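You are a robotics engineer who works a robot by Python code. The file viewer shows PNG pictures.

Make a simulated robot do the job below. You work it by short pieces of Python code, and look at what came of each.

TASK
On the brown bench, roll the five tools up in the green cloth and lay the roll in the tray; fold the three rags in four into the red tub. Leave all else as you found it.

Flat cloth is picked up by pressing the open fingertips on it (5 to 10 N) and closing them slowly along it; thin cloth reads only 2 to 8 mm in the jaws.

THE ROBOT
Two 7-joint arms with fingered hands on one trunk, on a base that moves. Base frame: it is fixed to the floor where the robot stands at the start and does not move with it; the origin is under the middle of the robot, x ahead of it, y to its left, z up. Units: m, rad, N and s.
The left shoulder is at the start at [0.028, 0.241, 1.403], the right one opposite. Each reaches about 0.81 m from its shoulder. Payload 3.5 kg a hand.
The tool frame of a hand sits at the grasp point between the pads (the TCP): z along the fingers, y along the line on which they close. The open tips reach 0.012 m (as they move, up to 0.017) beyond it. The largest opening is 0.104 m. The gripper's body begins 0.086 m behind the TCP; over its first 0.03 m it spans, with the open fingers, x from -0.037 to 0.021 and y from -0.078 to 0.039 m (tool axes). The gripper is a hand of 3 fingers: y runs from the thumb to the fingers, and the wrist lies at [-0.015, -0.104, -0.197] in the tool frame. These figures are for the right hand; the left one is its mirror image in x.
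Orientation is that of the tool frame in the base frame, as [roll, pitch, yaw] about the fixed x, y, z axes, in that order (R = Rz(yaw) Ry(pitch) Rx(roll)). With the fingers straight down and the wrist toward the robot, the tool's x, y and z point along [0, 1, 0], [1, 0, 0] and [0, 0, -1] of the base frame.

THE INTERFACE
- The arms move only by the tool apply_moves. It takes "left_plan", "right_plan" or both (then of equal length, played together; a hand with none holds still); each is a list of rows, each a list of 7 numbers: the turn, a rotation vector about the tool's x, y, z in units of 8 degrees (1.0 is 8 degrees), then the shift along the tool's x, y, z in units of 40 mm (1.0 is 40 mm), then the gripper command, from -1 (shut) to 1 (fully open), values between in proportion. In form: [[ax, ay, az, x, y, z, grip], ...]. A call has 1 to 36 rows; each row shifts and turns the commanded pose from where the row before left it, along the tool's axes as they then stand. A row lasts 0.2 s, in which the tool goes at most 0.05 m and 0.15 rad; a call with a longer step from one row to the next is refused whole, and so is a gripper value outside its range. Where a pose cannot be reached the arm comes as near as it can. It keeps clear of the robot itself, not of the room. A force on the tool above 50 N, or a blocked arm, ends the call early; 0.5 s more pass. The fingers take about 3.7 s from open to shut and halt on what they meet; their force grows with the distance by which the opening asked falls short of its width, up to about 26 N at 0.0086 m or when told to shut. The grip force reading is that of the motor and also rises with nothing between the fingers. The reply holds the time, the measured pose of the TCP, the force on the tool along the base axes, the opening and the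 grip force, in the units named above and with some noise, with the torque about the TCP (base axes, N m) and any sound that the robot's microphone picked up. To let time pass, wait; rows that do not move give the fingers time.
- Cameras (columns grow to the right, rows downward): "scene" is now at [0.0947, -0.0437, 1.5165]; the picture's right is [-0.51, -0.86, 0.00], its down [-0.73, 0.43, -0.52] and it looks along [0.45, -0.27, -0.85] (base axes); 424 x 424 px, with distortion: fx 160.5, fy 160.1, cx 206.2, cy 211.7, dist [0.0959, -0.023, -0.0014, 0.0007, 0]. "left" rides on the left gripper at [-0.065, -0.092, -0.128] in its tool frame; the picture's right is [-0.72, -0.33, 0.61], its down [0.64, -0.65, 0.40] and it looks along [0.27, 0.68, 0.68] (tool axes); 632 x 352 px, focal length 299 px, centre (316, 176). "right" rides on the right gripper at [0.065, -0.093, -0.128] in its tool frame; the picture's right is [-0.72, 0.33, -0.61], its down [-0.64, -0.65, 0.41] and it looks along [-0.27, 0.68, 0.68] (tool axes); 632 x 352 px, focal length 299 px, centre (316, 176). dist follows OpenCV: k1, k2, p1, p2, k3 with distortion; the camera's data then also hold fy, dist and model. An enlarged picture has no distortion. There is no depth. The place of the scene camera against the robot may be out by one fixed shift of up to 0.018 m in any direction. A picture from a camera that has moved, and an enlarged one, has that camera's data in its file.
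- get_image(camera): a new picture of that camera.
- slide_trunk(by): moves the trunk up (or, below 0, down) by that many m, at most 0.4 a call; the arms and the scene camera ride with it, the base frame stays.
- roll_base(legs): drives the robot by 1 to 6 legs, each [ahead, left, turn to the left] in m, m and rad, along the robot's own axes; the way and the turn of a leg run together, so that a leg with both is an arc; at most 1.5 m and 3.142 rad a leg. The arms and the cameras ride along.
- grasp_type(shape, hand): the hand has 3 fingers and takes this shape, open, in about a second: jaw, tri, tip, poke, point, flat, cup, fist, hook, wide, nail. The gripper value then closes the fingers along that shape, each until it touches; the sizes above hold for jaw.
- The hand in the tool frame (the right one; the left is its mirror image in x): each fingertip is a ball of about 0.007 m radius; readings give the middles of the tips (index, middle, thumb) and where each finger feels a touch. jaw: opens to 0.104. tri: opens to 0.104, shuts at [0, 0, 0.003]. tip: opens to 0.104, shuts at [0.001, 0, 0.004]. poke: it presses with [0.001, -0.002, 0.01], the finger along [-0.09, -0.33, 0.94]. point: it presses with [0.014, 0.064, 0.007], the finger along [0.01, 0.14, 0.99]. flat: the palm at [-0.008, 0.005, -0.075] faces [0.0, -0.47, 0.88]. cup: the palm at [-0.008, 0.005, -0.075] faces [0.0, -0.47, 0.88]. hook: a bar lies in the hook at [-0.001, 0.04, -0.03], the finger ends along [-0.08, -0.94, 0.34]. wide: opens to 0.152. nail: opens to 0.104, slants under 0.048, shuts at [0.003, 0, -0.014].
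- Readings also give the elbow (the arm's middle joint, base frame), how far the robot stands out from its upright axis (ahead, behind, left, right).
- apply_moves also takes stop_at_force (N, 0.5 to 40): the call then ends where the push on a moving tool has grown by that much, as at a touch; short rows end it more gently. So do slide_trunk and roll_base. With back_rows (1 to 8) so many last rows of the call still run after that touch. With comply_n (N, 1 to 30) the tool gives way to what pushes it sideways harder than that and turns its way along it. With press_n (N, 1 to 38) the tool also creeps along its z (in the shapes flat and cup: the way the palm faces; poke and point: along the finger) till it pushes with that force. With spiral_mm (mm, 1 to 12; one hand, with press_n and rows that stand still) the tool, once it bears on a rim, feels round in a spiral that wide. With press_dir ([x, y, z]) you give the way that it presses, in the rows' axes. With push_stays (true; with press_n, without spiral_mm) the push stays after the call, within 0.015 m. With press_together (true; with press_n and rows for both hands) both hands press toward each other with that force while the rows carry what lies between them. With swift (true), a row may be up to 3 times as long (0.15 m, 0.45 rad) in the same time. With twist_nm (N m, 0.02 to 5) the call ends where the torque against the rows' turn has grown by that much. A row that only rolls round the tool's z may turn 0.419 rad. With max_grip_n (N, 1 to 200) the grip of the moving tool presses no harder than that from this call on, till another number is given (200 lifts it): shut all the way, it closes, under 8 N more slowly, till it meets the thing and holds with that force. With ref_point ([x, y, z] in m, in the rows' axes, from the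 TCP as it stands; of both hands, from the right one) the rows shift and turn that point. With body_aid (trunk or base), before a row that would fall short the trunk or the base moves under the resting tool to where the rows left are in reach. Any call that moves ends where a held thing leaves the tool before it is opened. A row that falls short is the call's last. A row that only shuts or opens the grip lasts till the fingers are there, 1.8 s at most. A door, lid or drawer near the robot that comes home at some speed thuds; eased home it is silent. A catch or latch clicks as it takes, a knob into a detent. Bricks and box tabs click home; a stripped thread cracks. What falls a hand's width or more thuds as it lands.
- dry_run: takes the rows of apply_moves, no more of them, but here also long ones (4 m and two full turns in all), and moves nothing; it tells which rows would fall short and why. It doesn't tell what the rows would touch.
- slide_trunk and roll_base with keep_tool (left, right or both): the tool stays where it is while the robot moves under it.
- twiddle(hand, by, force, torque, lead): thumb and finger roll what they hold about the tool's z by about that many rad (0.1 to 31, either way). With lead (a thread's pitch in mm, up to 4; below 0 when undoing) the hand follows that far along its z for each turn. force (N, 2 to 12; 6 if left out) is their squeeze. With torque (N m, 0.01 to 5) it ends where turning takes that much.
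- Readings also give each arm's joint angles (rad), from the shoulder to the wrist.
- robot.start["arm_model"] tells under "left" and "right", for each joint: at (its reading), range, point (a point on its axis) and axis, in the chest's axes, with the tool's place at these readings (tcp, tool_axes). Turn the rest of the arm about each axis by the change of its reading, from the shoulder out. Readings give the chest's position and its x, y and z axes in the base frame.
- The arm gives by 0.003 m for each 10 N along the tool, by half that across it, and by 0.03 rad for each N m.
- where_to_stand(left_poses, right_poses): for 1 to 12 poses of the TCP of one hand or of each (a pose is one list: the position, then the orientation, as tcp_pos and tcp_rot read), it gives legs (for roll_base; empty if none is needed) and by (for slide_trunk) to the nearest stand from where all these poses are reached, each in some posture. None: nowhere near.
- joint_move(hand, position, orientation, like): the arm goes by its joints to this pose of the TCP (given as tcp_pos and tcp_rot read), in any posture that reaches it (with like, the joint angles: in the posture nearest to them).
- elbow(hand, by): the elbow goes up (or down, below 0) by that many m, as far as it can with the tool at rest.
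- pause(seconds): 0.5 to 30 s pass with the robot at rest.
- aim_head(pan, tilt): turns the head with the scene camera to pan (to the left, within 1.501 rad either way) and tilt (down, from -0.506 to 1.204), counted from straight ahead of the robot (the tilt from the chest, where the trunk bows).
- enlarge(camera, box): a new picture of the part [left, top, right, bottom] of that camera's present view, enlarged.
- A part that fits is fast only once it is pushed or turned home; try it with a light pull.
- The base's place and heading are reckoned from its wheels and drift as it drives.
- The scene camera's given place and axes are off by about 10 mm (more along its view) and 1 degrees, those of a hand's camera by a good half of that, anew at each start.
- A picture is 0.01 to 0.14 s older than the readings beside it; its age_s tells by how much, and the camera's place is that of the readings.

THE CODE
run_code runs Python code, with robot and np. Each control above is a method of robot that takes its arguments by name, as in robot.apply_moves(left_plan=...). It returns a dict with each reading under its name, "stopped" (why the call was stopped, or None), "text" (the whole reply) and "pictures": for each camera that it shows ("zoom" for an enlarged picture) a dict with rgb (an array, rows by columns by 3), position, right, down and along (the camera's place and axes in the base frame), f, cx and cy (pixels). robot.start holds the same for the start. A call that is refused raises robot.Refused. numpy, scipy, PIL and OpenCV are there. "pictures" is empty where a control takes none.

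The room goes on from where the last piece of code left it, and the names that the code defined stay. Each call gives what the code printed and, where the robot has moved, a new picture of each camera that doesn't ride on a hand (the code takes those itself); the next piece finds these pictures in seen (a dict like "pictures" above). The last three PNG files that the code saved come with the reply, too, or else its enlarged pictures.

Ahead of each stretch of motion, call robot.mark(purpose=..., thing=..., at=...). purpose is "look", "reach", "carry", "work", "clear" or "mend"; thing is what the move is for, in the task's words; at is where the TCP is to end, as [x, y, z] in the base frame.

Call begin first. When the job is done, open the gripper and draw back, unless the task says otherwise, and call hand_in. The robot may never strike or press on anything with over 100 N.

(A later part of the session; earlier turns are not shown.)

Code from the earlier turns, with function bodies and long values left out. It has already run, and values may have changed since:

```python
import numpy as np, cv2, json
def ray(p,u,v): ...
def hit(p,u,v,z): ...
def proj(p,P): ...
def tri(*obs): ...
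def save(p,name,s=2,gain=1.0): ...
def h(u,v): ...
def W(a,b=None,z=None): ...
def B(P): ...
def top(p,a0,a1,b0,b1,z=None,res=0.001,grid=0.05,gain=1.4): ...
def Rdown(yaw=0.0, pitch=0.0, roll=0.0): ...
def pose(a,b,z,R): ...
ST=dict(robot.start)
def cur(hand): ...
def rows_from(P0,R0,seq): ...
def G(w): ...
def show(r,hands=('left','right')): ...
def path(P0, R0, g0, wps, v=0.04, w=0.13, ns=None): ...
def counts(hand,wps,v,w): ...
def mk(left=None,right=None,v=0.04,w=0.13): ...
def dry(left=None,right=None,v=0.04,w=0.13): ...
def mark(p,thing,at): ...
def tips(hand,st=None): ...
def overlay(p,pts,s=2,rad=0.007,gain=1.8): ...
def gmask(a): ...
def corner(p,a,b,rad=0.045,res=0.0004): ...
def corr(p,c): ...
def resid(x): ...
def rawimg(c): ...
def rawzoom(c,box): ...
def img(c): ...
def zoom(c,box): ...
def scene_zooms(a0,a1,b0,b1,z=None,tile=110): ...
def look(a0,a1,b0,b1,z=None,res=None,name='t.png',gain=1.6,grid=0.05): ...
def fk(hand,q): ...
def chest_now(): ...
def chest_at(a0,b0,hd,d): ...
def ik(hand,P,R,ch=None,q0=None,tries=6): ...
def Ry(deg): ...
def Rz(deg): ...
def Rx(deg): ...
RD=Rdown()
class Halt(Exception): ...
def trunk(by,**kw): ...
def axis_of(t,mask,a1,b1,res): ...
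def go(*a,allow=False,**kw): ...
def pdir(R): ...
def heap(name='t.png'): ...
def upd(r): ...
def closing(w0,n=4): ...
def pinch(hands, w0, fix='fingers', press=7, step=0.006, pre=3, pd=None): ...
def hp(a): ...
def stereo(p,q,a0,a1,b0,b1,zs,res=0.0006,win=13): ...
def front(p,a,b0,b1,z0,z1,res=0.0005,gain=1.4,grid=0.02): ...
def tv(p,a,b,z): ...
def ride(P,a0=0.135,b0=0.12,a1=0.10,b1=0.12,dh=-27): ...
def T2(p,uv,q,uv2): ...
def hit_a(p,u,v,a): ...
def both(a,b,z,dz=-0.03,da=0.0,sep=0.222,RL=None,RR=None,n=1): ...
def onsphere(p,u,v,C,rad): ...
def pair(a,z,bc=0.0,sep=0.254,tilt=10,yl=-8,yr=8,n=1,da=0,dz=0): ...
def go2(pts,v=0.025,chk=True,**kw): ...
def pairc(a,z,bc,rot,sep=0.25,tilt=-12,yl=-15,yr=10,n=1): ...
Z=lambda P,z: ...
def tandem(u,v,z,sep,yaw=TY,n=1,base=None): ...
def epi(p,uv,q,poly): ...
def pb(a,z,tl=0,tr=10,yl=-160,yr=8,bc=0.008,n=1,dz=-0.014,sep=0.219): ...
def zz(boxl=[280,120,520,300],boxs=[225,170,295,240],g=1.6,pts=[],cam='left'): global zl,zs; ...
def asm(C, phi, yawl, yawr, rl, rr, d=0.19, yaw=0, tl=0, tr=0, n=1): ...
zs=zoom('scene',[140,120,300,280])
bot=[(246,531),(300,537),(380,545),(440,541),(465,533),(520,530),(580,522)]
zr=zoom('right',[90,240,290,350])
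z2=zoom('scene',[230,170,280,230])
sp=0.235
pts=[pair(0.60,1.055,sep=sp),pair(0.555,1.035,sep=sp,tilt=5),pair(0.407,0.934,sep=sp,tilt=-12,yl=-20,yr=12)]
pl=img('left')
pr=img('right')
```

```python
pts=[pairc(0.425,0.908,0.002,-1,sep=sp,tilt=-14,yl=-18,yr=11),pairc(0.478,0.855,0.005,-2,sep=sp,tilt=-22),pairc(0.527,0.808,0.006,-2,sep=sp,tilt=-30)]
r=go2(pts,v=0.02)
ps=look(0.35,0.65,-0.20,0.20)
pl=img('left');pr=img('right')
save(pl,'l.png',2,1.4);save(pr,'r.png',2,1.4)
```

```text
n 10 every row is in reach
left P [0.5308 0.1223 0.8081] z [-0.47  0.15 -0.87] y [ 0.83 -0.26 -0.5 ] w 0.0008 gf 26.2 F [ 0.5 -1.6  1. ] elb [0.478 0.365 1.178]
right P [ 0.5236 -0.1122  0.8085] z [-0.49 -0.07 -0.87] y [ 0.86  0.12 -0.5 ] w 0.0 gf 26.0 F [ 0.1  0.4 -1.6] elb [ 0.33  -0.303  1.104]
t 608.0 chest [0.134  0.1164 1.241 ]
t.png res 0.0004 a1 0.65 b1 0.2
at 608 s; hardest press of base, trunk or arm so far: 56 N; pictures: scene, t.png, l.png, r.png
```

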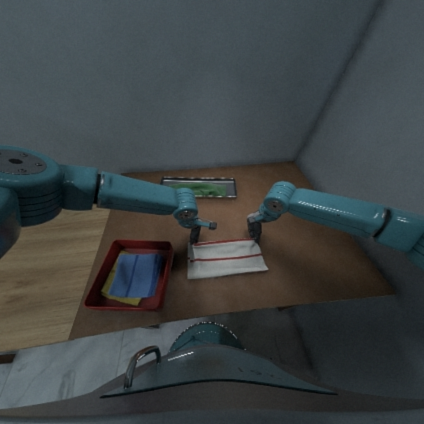

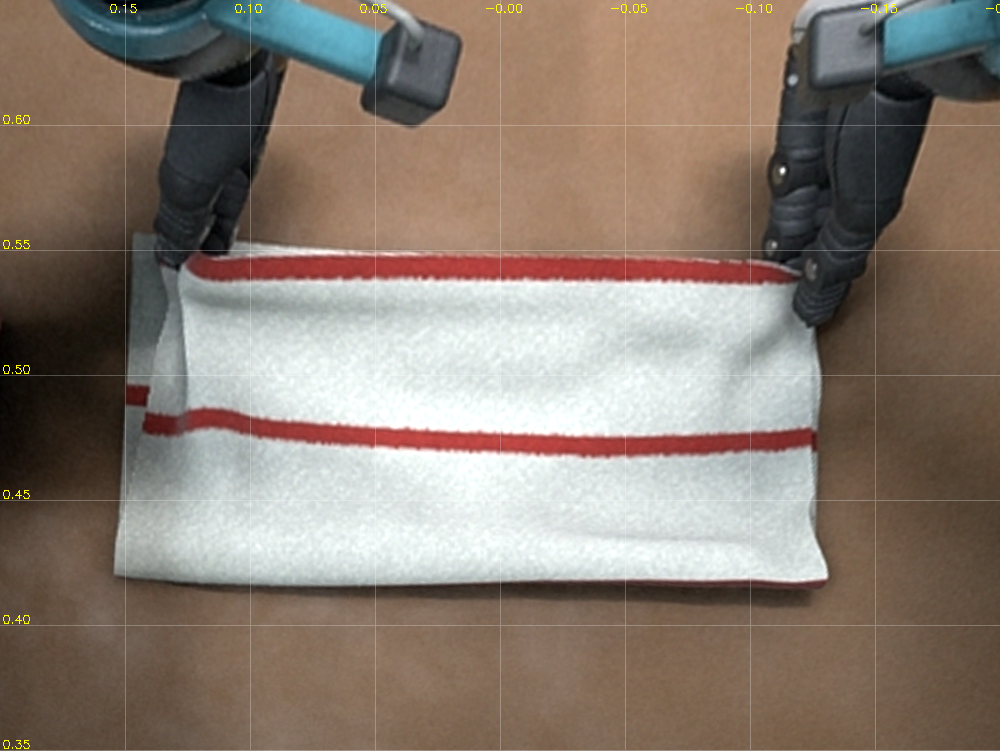

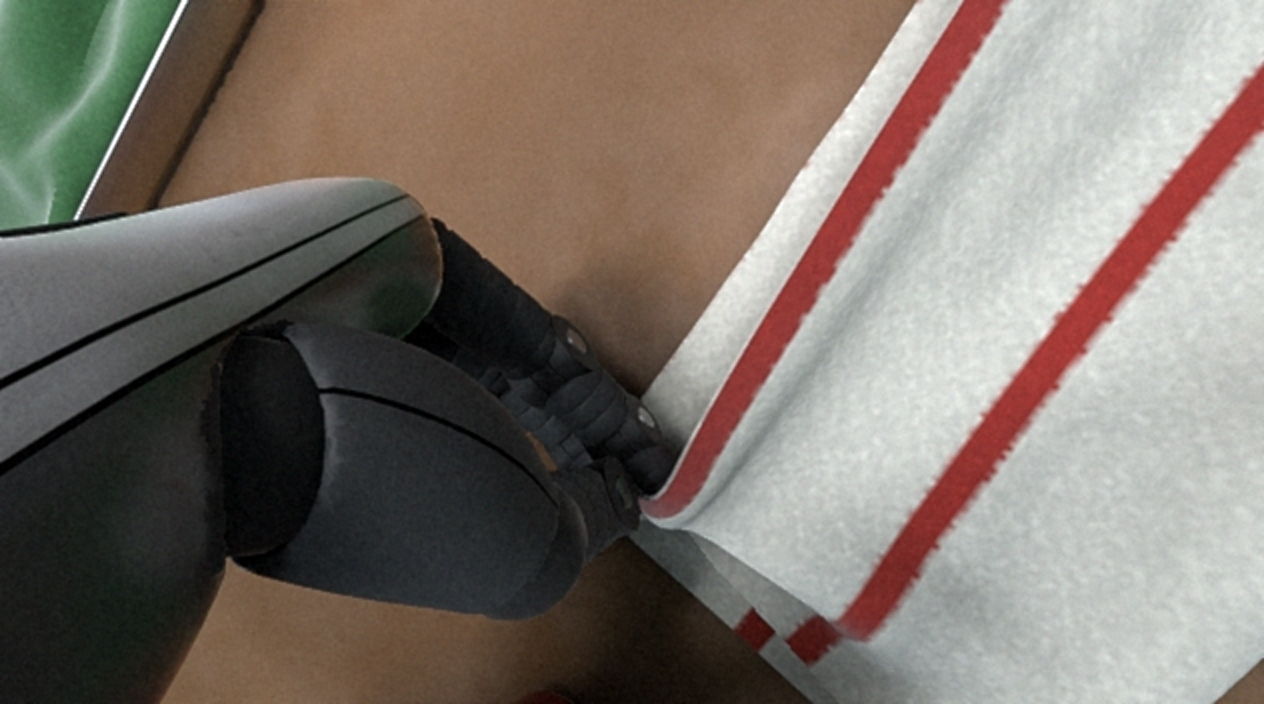

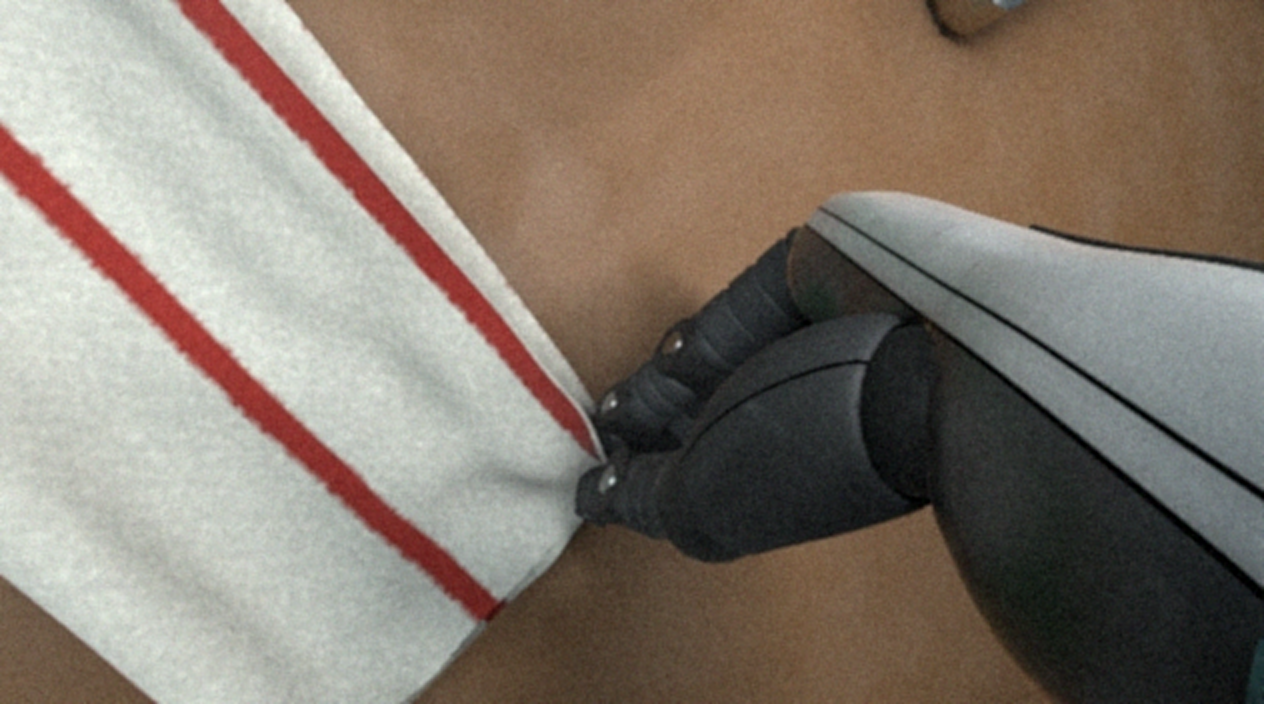

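```python
PL,RL_=cur('left');PR,RR_=cur('right')
PL1=PL+[0.012,0.006,-0.004];PR1=PR+[0.003,0.004,-0.004]
go([(PL1,RL_,None,2),(None,None,G(0.018),3)],[(PR1,RR_,None,2),(None,None,G(0.018),3)],v=0.015,allow=True)
PL,RL_=cur('left');PR,RR_=cur('right')
mark('clear','striped rag',PL+[0.04,0.01,0.05])
go([(PL+[0.022,0.006,0.004],RL_,None),(PL+[0.04,0.01,0.05],RL_,G(0.035))],[(PR+[0.022,-0.006,0.004],RR_,None),(PR+[0.04,-0.01,0.05],RR_,G(0.035))],v=0.016,allow=True)
ps=look(0.35,0.65,-0.20,0.20,gain=1.3)
pl=img('left');pr=img('right')
save(pl,'l.png',2,1.2);save(pr,'r.png',2,1.2)
```

```text
left P [0.5433 0.129  0.8037] z [-0.48  0.14 -0.87] y [ 0.83 -0.26 -0.5 ] w 0.0186 gf 0.0 F [ 0.1 -0.9  1. ] elb [0.478 0.367 1.174]
right P [ 0.5263 -0.1084  0.8038] z [-0.49 -0.07 -0.87] y [ 0.86  0.12 -0.5 ] w 0.0175 gf 0.1 F [-0.5 -0.6 -0.9] elb [ 0.333 -0.299  1.102]
t 609.9 chest [0.1343 0.1164 1.2409]
left P [0.5832 0.1384 0.854 ] z [-0.47  0.14 -0.87] y [ 0.83 -0.26 -0.5 ] w 0.0334 gf 0.1 F [ 0.3 -0.6  0.3] elb [0.482 0.375 1.202]
right P [ 0.566  -0.1179  0.8539] z [-0.49 -0.07 -0.87] y [ 0.86  0.12 -0.5 ] w 0.0331 gf 0.0 F [-0.2 -0.4 -2.1] elb [ 0.353 -0.293  1.128]
t 611.6 chest [0.1343 0.1163 1.2409]
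t.png res 0.0004 a1 0.65 b1 0.2
at 612 s; hardest press of base, trunk or arm so far: 56 N; pictures: scene, t.png, l.png, r.png
```

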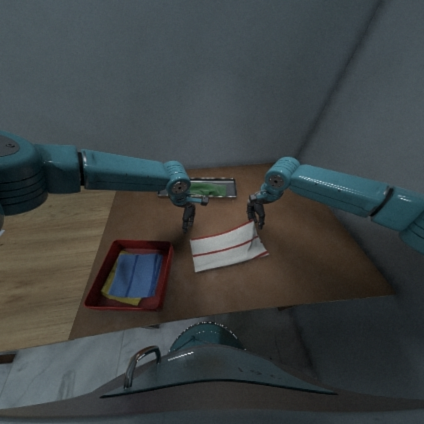

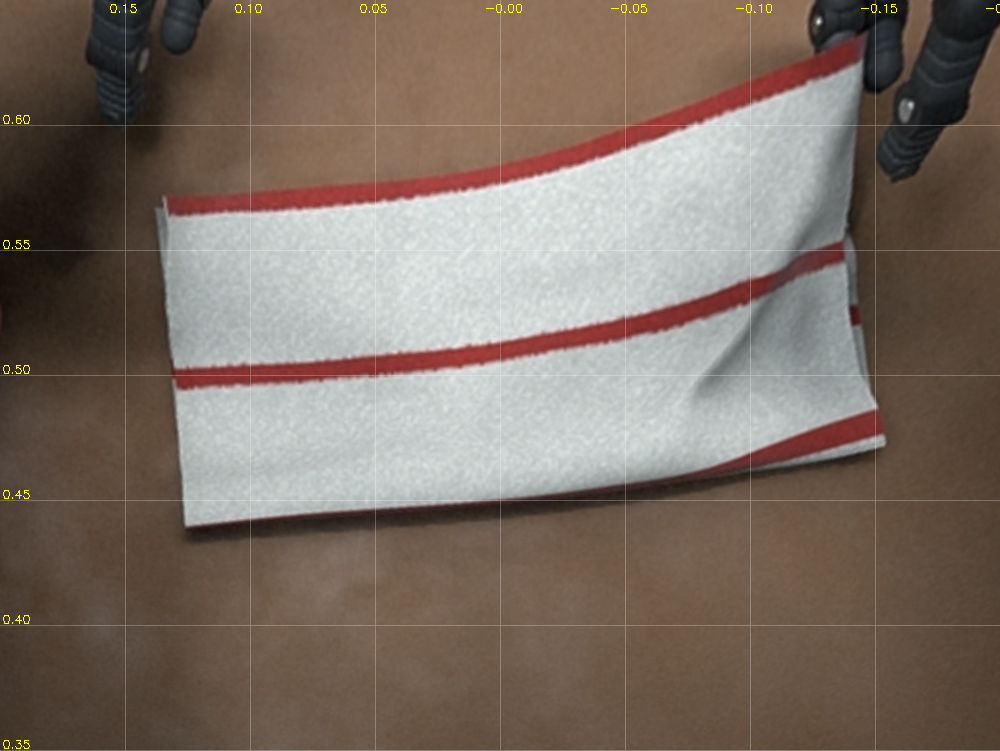

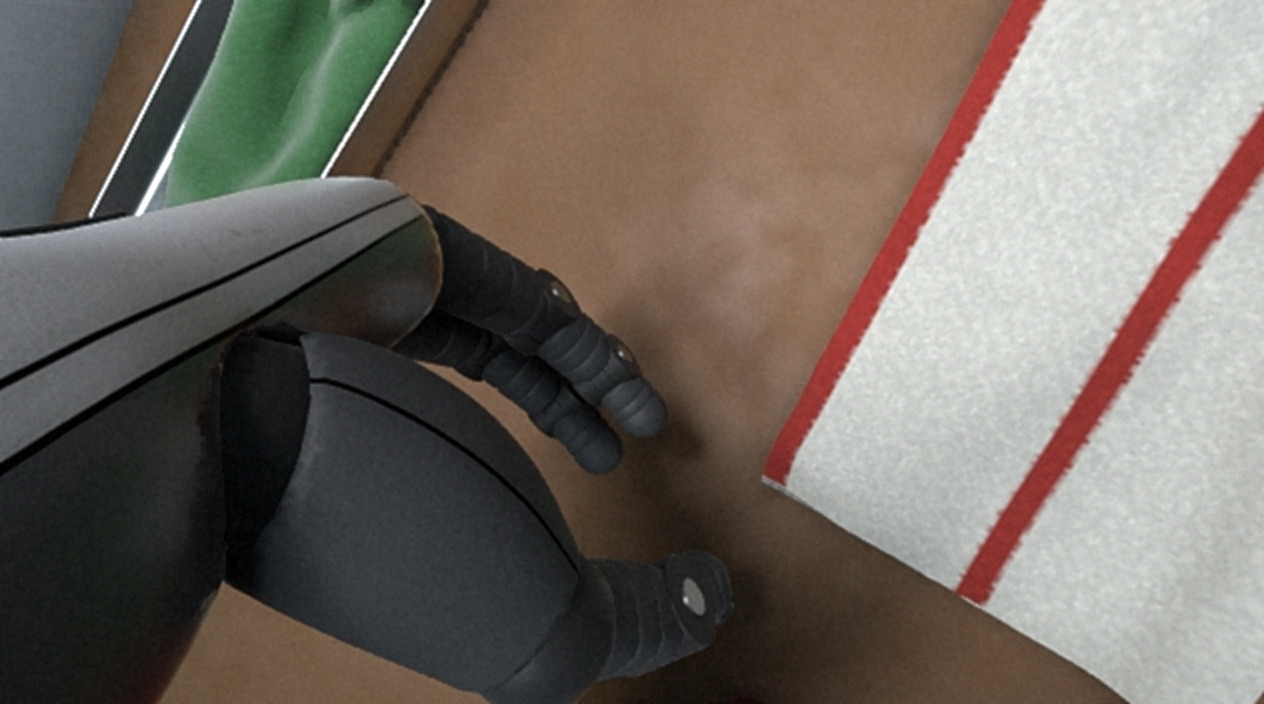

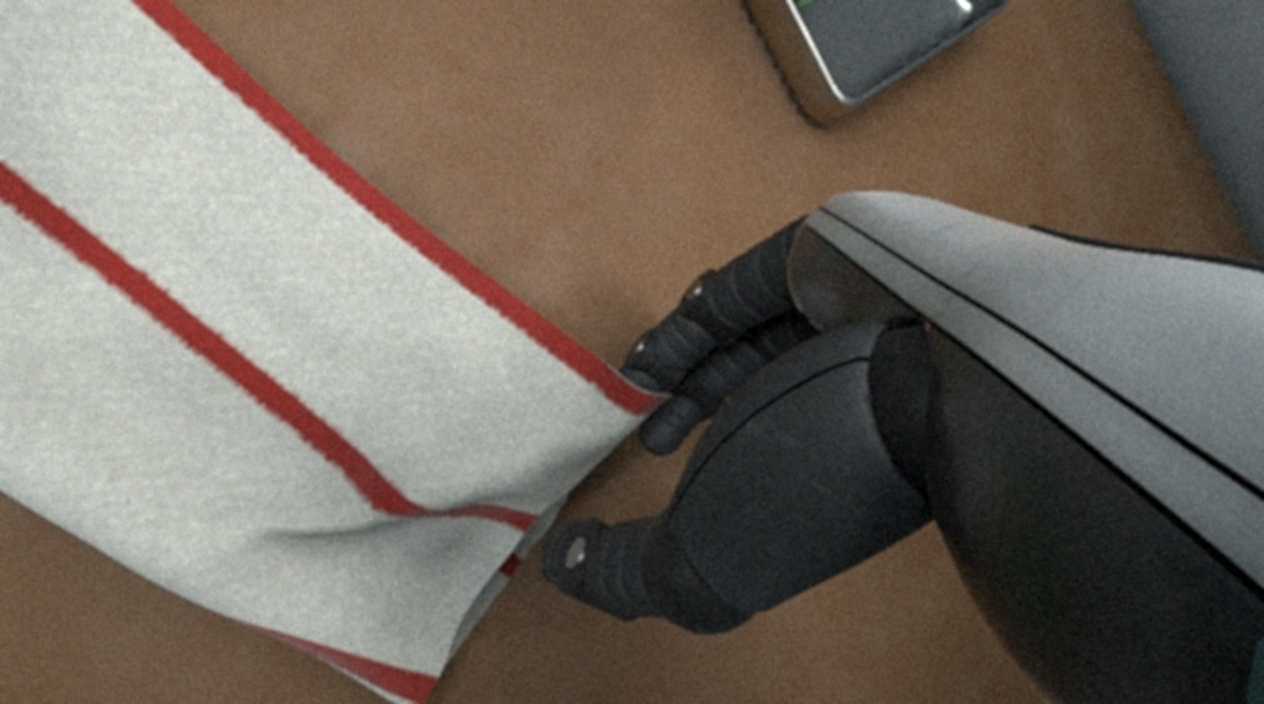

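```python
zr=zoom('right',[270,160,380,250]);save(zr,'r.png',2,2.2)
zs=zoom('scene',[235,200,280,262]);save(zs,'s.png',2,1.8)
print(ST['right_fingertips'],B(tips('right')[0]),B(tips('right')[1]))
```

```text
[[0.0063, 0.023, 0.004], [-0.0109, 0.0238, 0.0036], [-0.0002, -0.0251, 0.0031]] [ 0.583  -0.1092  0.839 ] [ 0.5862 -0.1261  0.839 ]
at 612 s; hardest press of base, trunk or arm so far: 56 N; pictures: r.png, s.png
```

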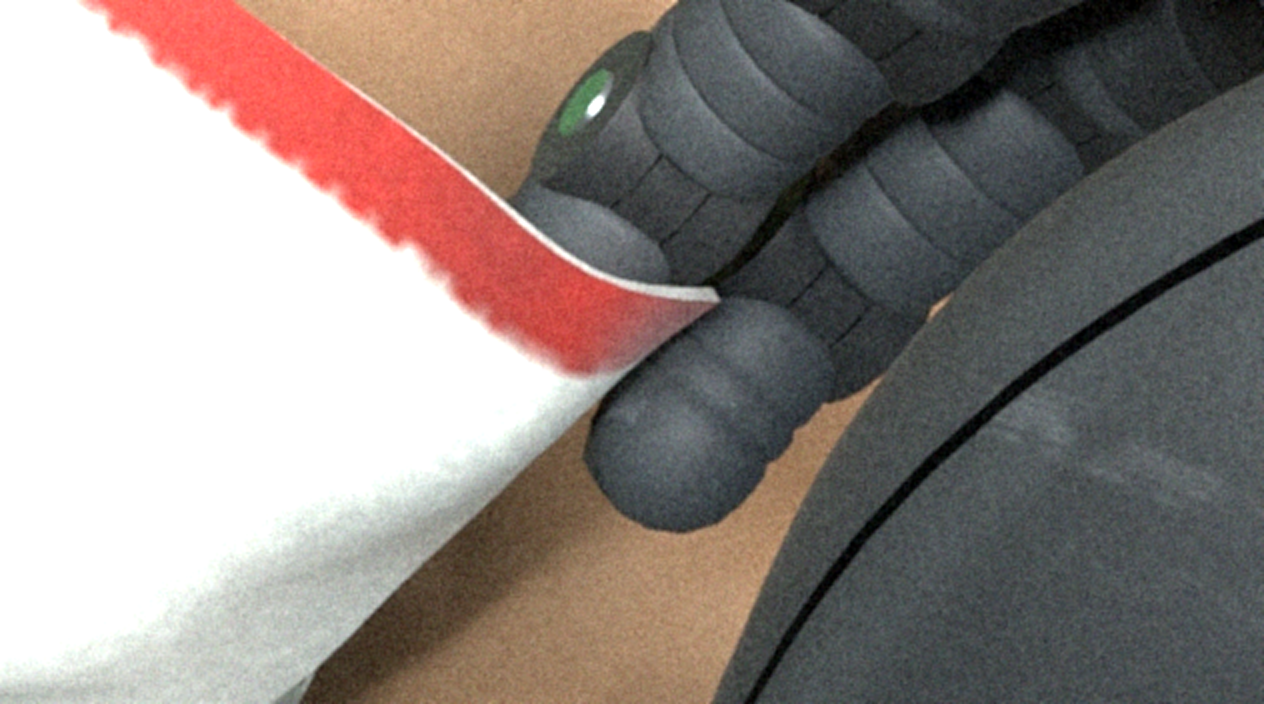

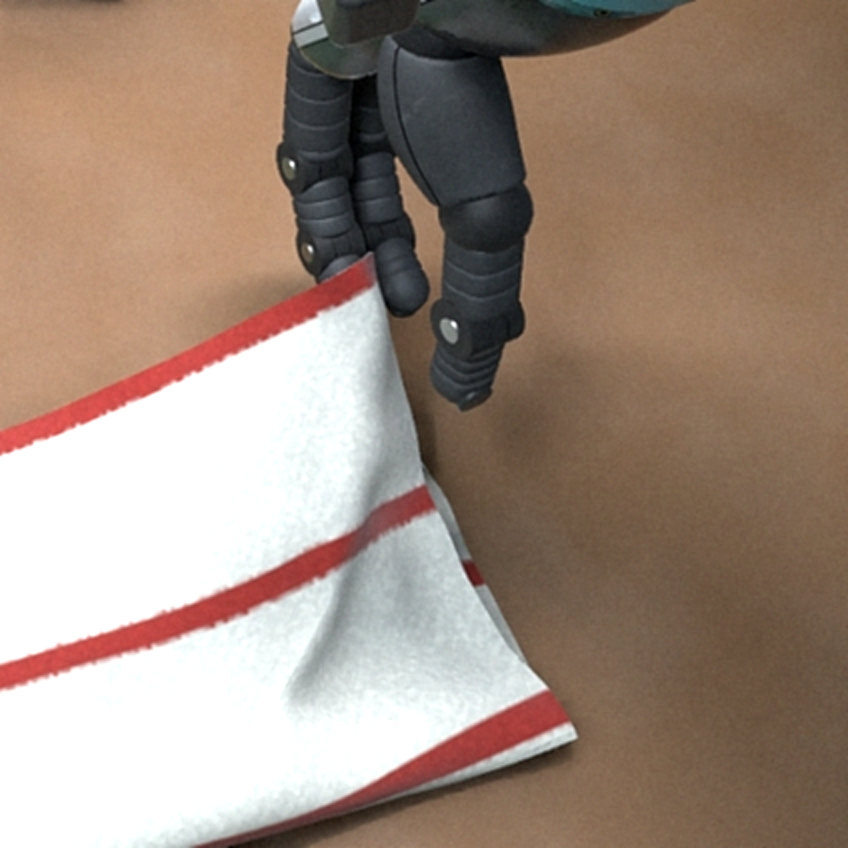

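```python
PL,RL_=cur('left');PR,RR_=cur('right')
RLp=Rz(5-90)@RD
Lw=[([0.575,0.10,0.865],Rz(-45)@Ry(15)@RD,G(0.045)),([0.56,0.035,0.85],RLp,G(0.055))]
Rw=[([0.535,-0.132,0.850],RR_,None),([0.559,-0.139,0.813],RR_,None)]
mark('mend','striped rag, corner caught between the fingers',[0.559,-0.139,0.813])
if dry(Lw,Rw,v=0.02):
    go(Lw,Rw,v=0.02,allow=True)
    ps=look(0.38,0.68,-0.22,0.18,gain=1.3)
    pl=img('left');pr=img('right')
    save(pl,'l.png',2,1.2);save(pr,'r.png',2,1.2)
```

```text
n 11 every row is in reach
left P [0.5604 0.0346 0.8491] z [ 0.  0. -1.] y [ 0.09 -1.   -0.  ] w 0.0524 gf 0.0 F [0.1 0.  0.7] elb [0.476 0.374 1.169]
right P [ 0.559  -0.1393  0.8124] z [-0.49 -0.07 -0.87] y [ 0.86  0.12 -0.5 ] w 0.0331 gf 0.1 F [ 0.   0.  -1.2] elb [ 0.341 -0.296  1.111]
t 614.3 chest [0.1343 0.1163 1.2412]
t.png res 0.0004 a1 0.68 b1 0.18
at 614 s; hardest press of base, trunk or arm so far: 56 N; pictures: scene, t.png, l.png, r.png
```

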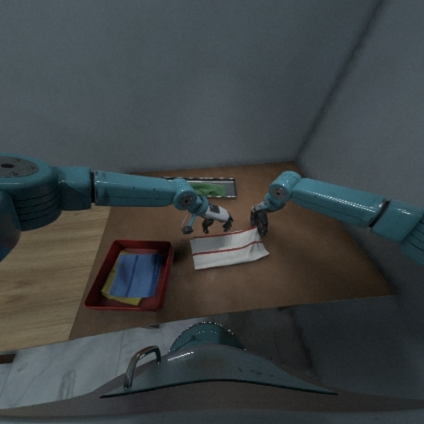

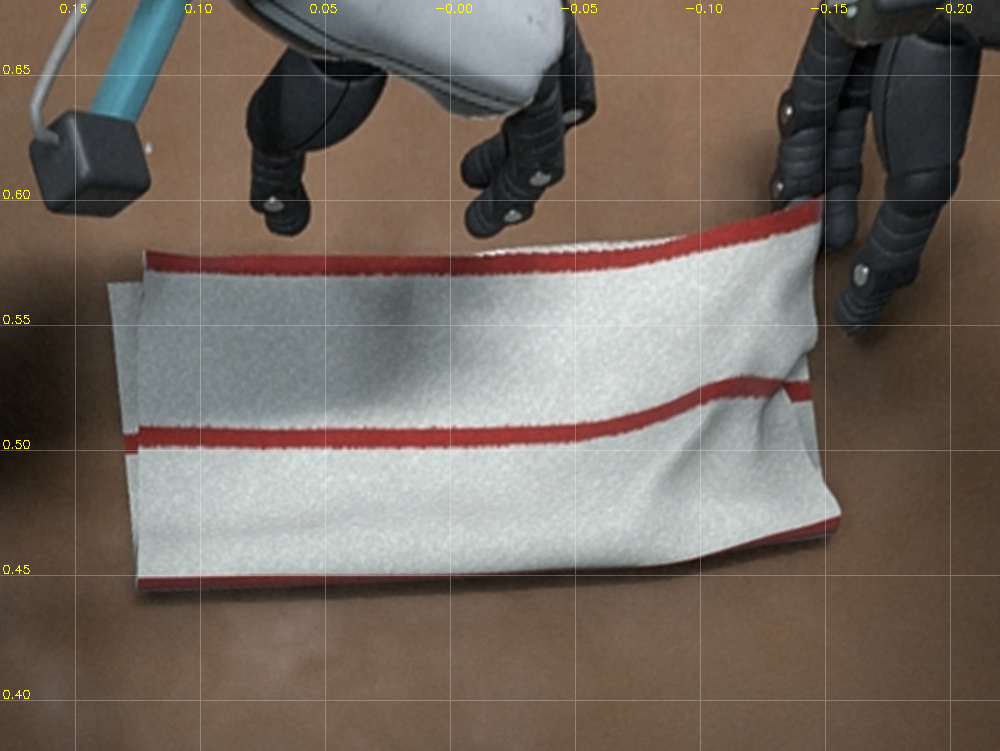

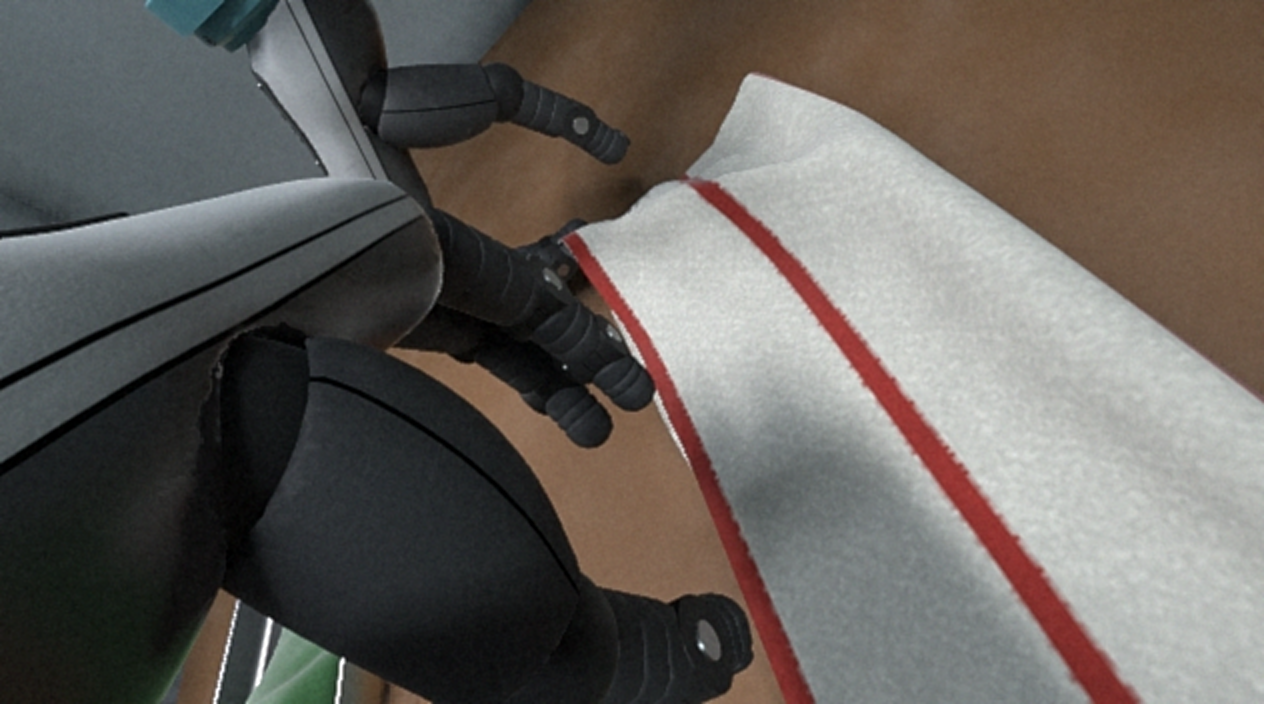

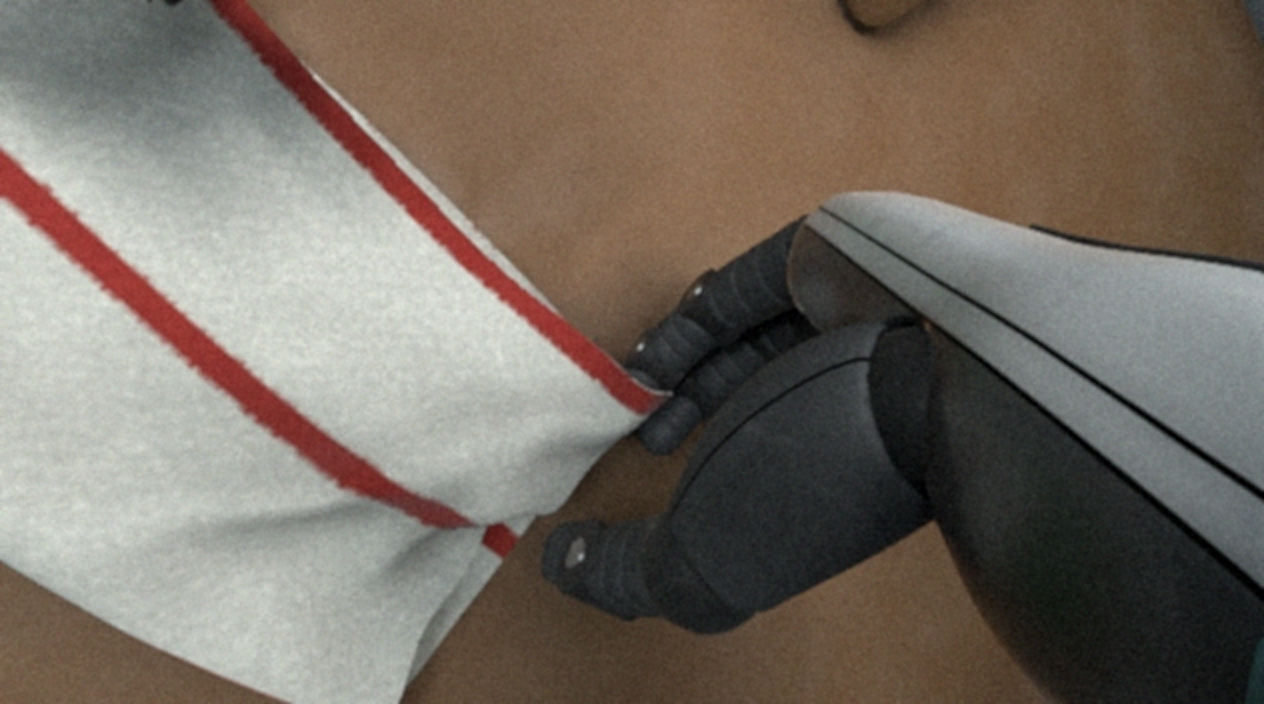

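```python
PR,RR_=cur('right')
RLp=Rz(3-90)@RD
Lw=[([0.553,0.0,0.825],RLp,G(0.055),4)]
Rw=[(PR+[0.008,0.011,0],RR_,None,4)]
go(Lw,Rw,v=0.02,allow=True)
ps=look(0.38,0.68,-0.22,0.18,gain=1.3)
pl=img('left');pr=img('right')
save(pl,'l.png',2,1.2);save(pr,'r.png',2,1.2)
```

```text
left P [0.5525 0.0011 0.8253] z [-0.    0.01 -1.  ] y [ 0.05 -1.   -0.01] w 0.0524 gf 0.1 F [-0.4  0.1  0.1] elb [0.469 0.339 1.145]
right P [ 0.5672 -0.1278  0.8132] z [-0.49 -0.07 -0.87] y [ 0.86  0.12 -0.5 ] w 0.0331 gf 0.1 F [-0.2  0.  -1. ] elb [ 0.348 -0.285  1.11 ]
t 615.5 chest [0.1343 0.1163 1.2412]
t.png res 0.0004 a1 0.68 b1 0.18
at 615 s; hardest press of base, trunk or arm so far: 56 N; pictures: scene, t.png, l.png, r.png
```

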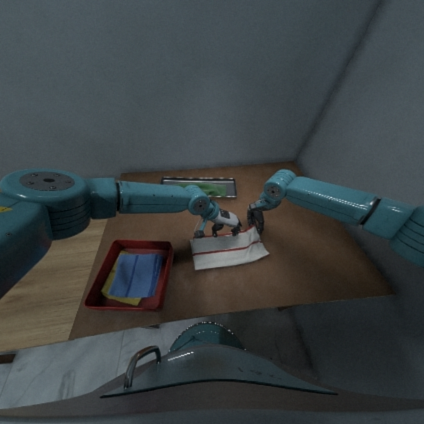

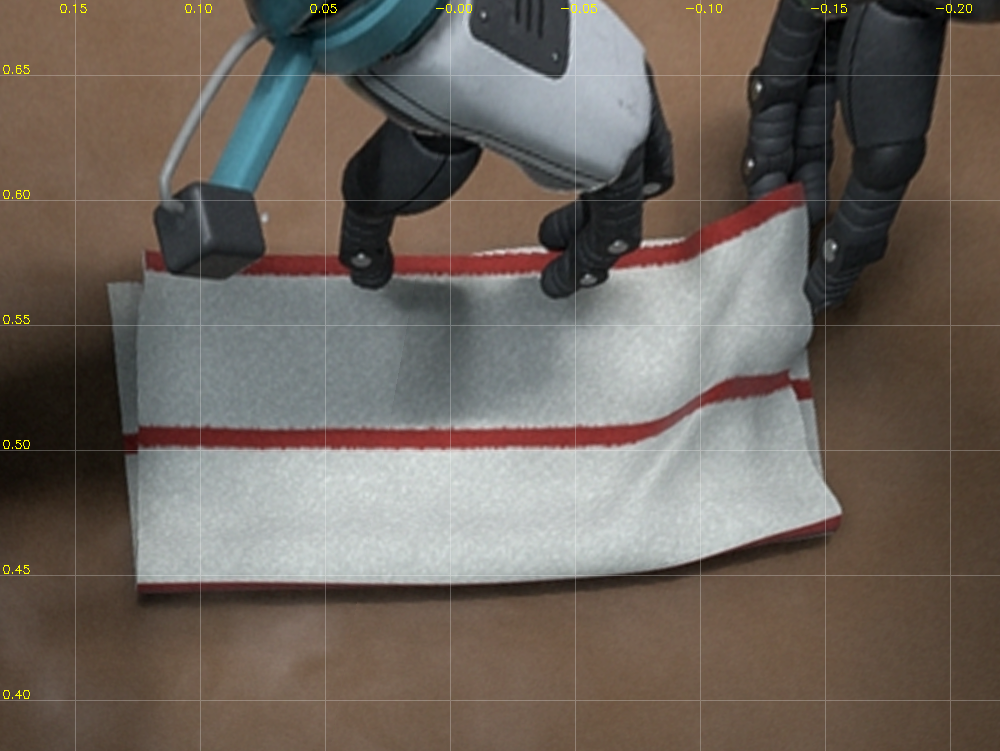

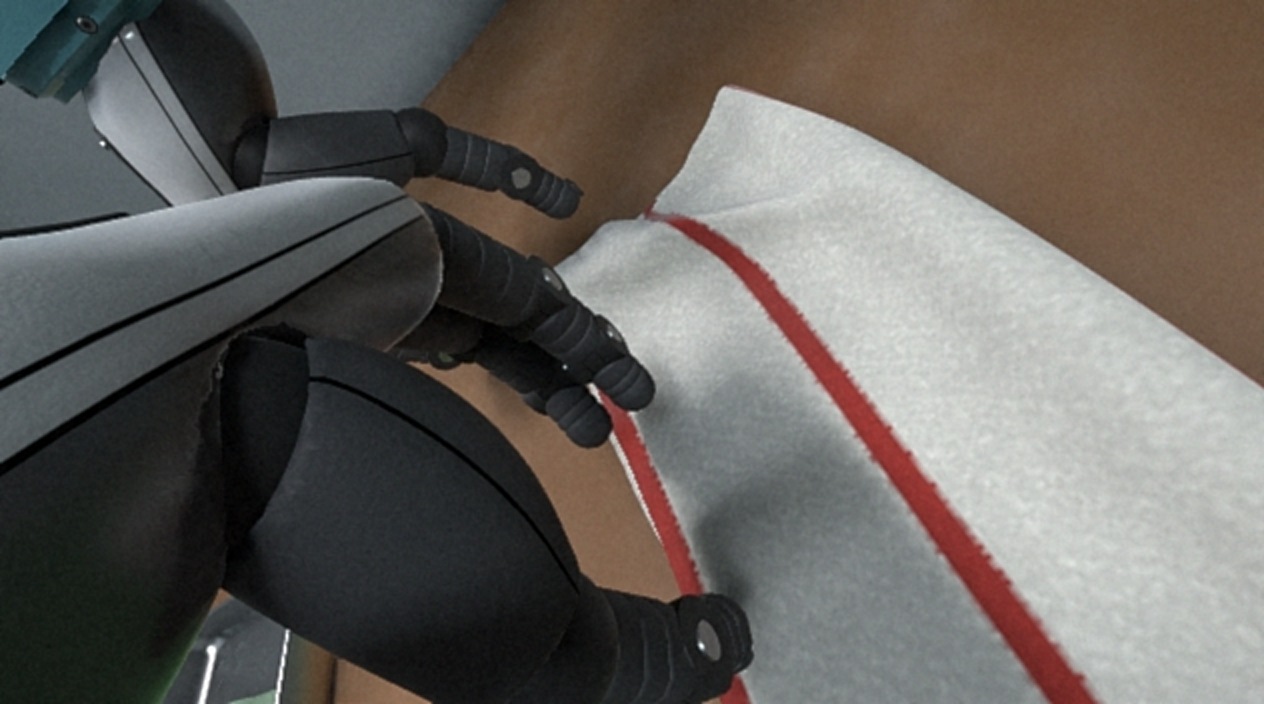

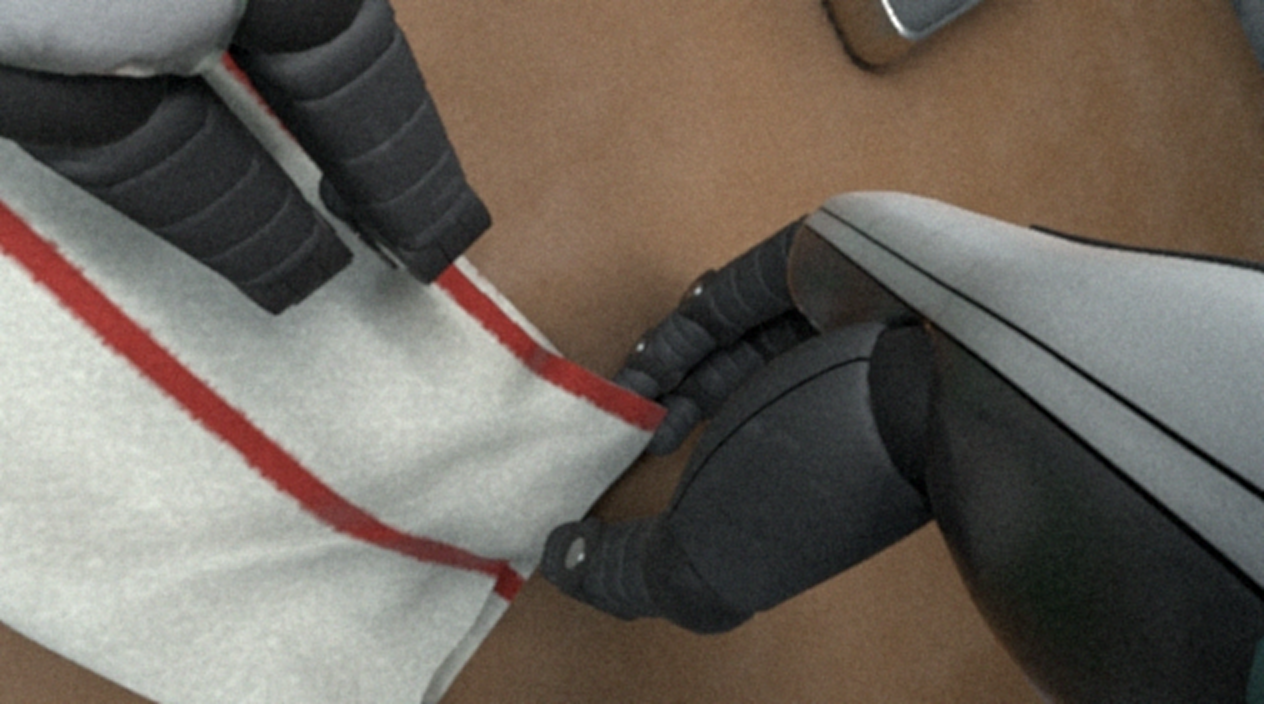

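```python
PR,RR_=cur('right')
go([([0.555,-0.010,0.806],RLp,None),([0.555,-0.011,0.7962],RLp,None,2)],None,v=0.012,allow=True)
print(B(tips('left')[0]),B(tips('left')[2]))
Lw=[([0.553,-0.006,0.7962],RLp,None,3),([0.551,-0.002,0.7962],RLp,None,3)]
Rw=[(PR+[0.016,-0.014,0],RR_,None,3),(PR+[0.024,-0.036,0.012],RR_,None,3)]
go(Lw,Rw,v=0.012,allow=True)
ps=look(0.38,0.68,-0.22,0.18,gain=1.3)
pl=img('left');pr=img('right')
save(pl,'l.png',2,1.2);save(pr,'r.png',2,1.2)
```

```text
left P [ 0.555  -0.012   0.7965] z [ 0.   -0.01 -1.  ] y [ 0.05 -1.    0.01] w 0.0524 gf 0.1 F [0.4 0.4 1. ] elb [0.46  0.319 1.123]
t 616.5 chest [0.1343 0.1163 1.2407]
[ 0.5509 -0.0469  0.7928] [0.553  0.0224 0.7931]
left P [ 0.551  -0.0013  0.7959] z [-0.  0. -1.] y [ 0.05 -1.   -0.  ] w 0.0547 gf 0.0 F [ 0.4 -0.2  0.3] elb [0.461 0.329 1.125]
right P [ 0.5914 -0.1637  0.8251] z [-0.49 -0.07 -0.87] y [ 0.86  0.12 -0.5 ] w 0.0331 gf 0.1 F [ 0.5  0.3 -1.7] elb [ 0.354 -0.286  1.122]
t 618.4 chest [0.1341 0.1163 1.2413]
t.png res 0.0004 a1 0.68 b1 0.18
at 618 s; hardest press of base, trunk or arm so far: 56 N; pictures: scene, t.png, l.png, r.png
```

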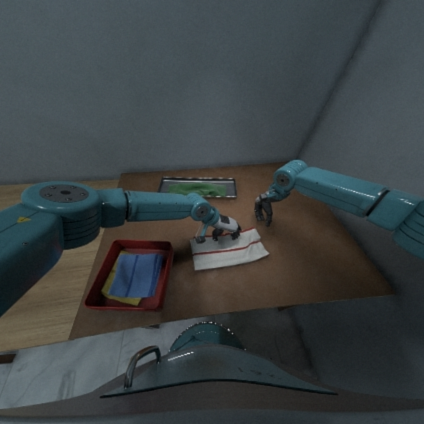

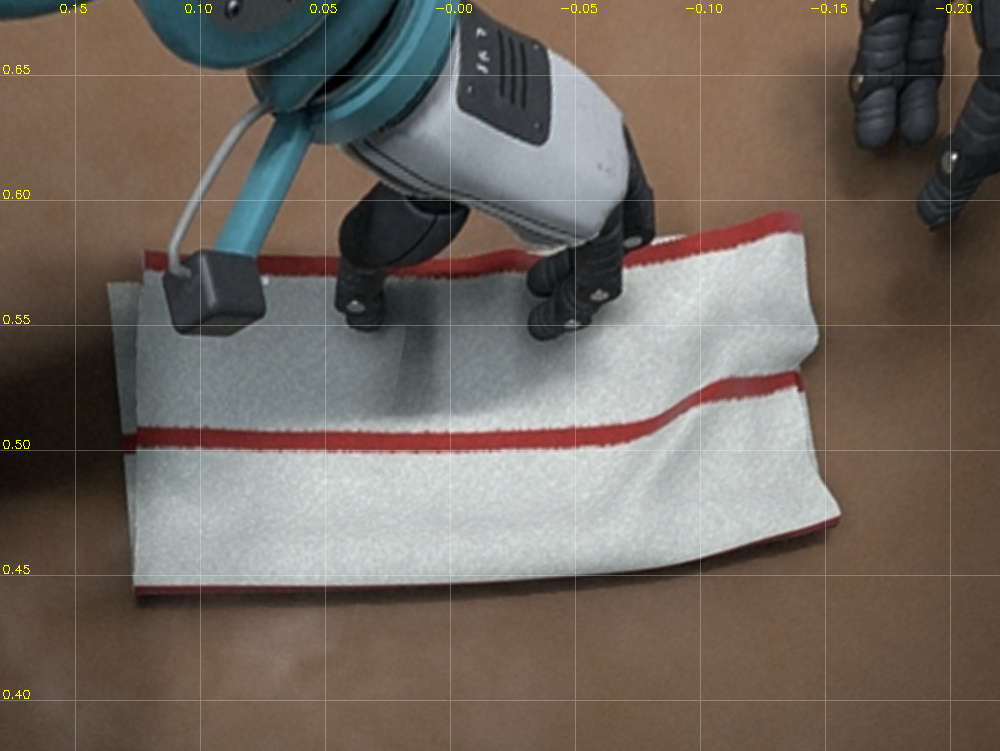

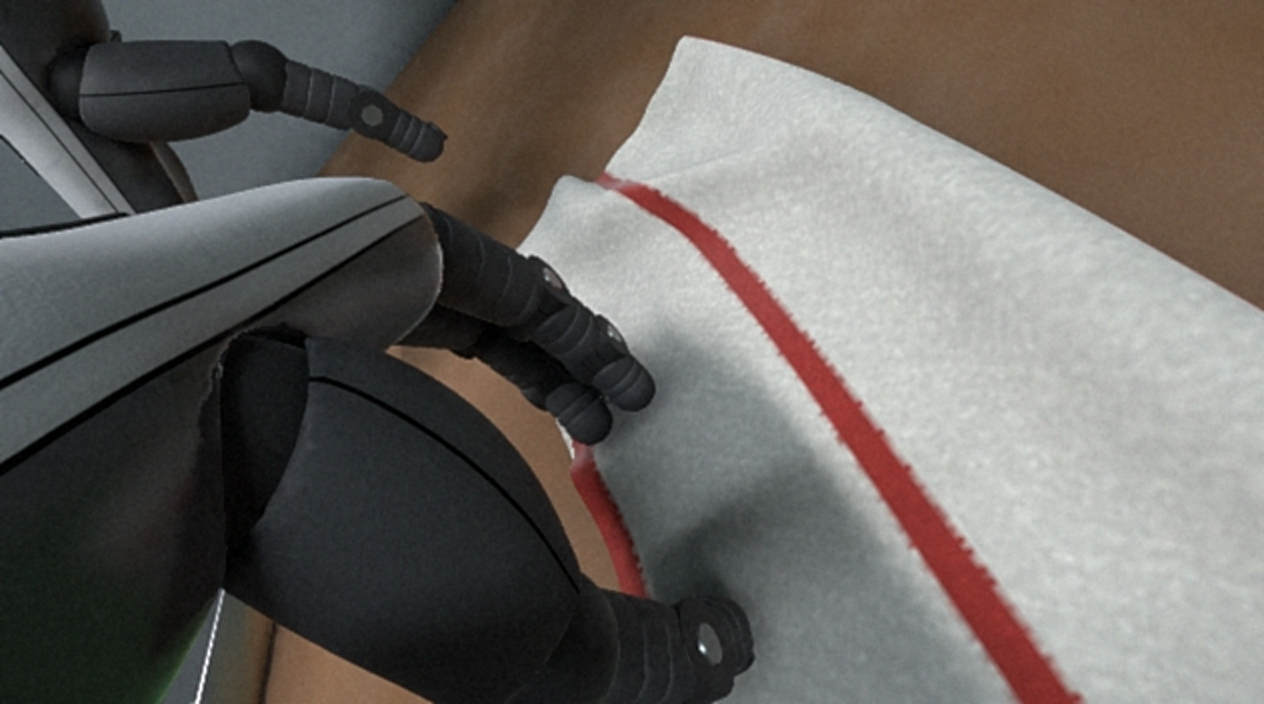

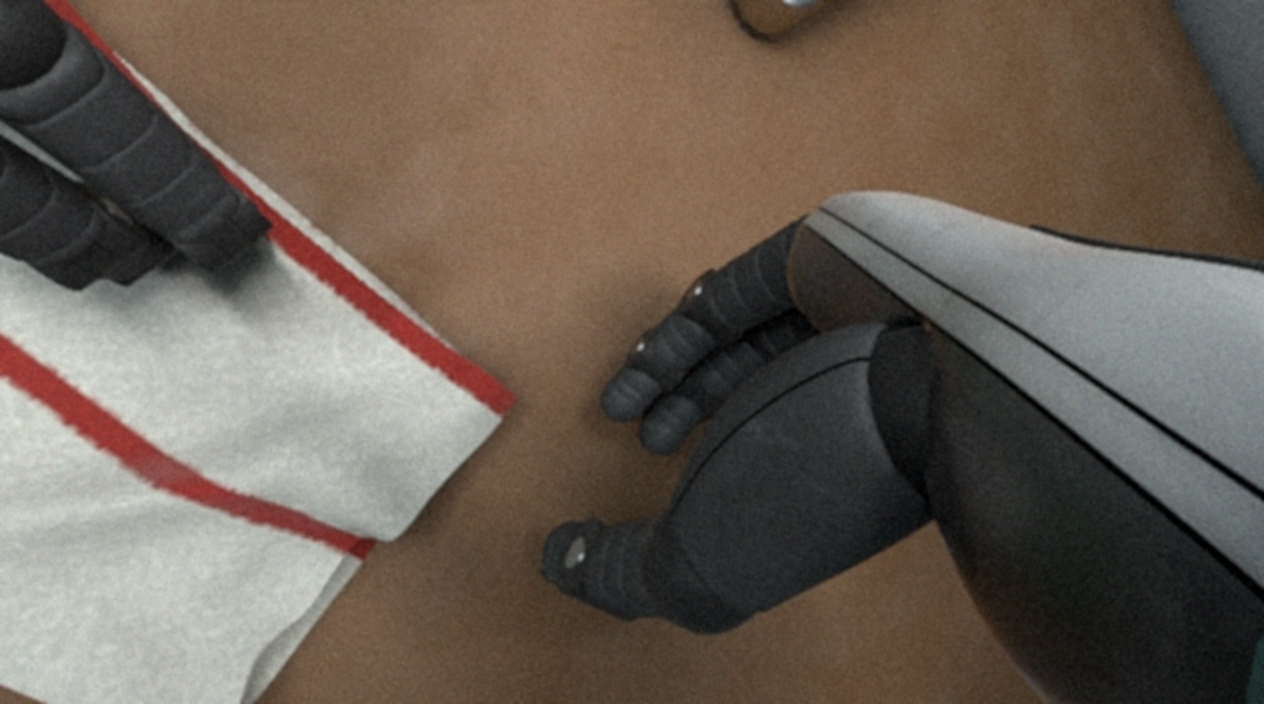

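```python
rot=4;Cs=np.array([0.5125,-0.009]);Q=Rz(rot)
PLp=np.array([*Cs,0])+Q@np.array([0.044,0,0]);PRp=np.array([*Cs,0])-Q@np.array([0.044,0,0])
RLp=Rz(rot-90)@RD;RRp=Rz(rot+90)@RD
PL,RL_=cur('left')
Lw=[(PL+[0,0,0.008],RLp,None),(Z(PLp,0.806),RLp,G(0.055)),(Z(PLp,0.797),RLp,None)]
Rw=[([0.505,-0.15,0.86],Rz(52)@Ry(12)@RD,G(0.05)),(Z(PRp,0.83)+[0,-0.012,0],RRp,G(0.055)),(Z(PRp,0.797),RRp,None,3)]
print(PLp,PRp)
if dry(Lw,Rw,v=0.025):
    mark('reach','striped rag, middle of the strip',Z(PRp,0.797))
    go(Lw,Rw,v=0.025)
    pl=img('left');pr=img('right')
    save(pl,'l.png',2,1.2);save(pr,'r.png',2,1.2)
```

```text
[ 0.5564 -0.0059  0.    ] [ 0.4686 -0.0121  0.    ]
n 16 every row is in reach
left P [ 0.5564 -0.0055  0.7965] z [ 0.  0. -1.] y [ 0.07 -1.   -0.  ] w 0.0547 gf 0.1 F [0.2 0.2 0.5] elb [0.462 0.325 1.125]
right P [ 0.4677 -0.0126  0.7972] z [-0. -0. -1.] y [-0.08  1.   -0.  ] w 0.0547 gf 0.2 F [-0.3 -0.1  0.2] elb [ 0.309 -0.308  1.082]
t 622.0 chest [0.1343 0.1163 1.2404]
at 622 s; hardest press of base, trunk or arm so far: 56 N; pictures: scene, l.png, r.png
```

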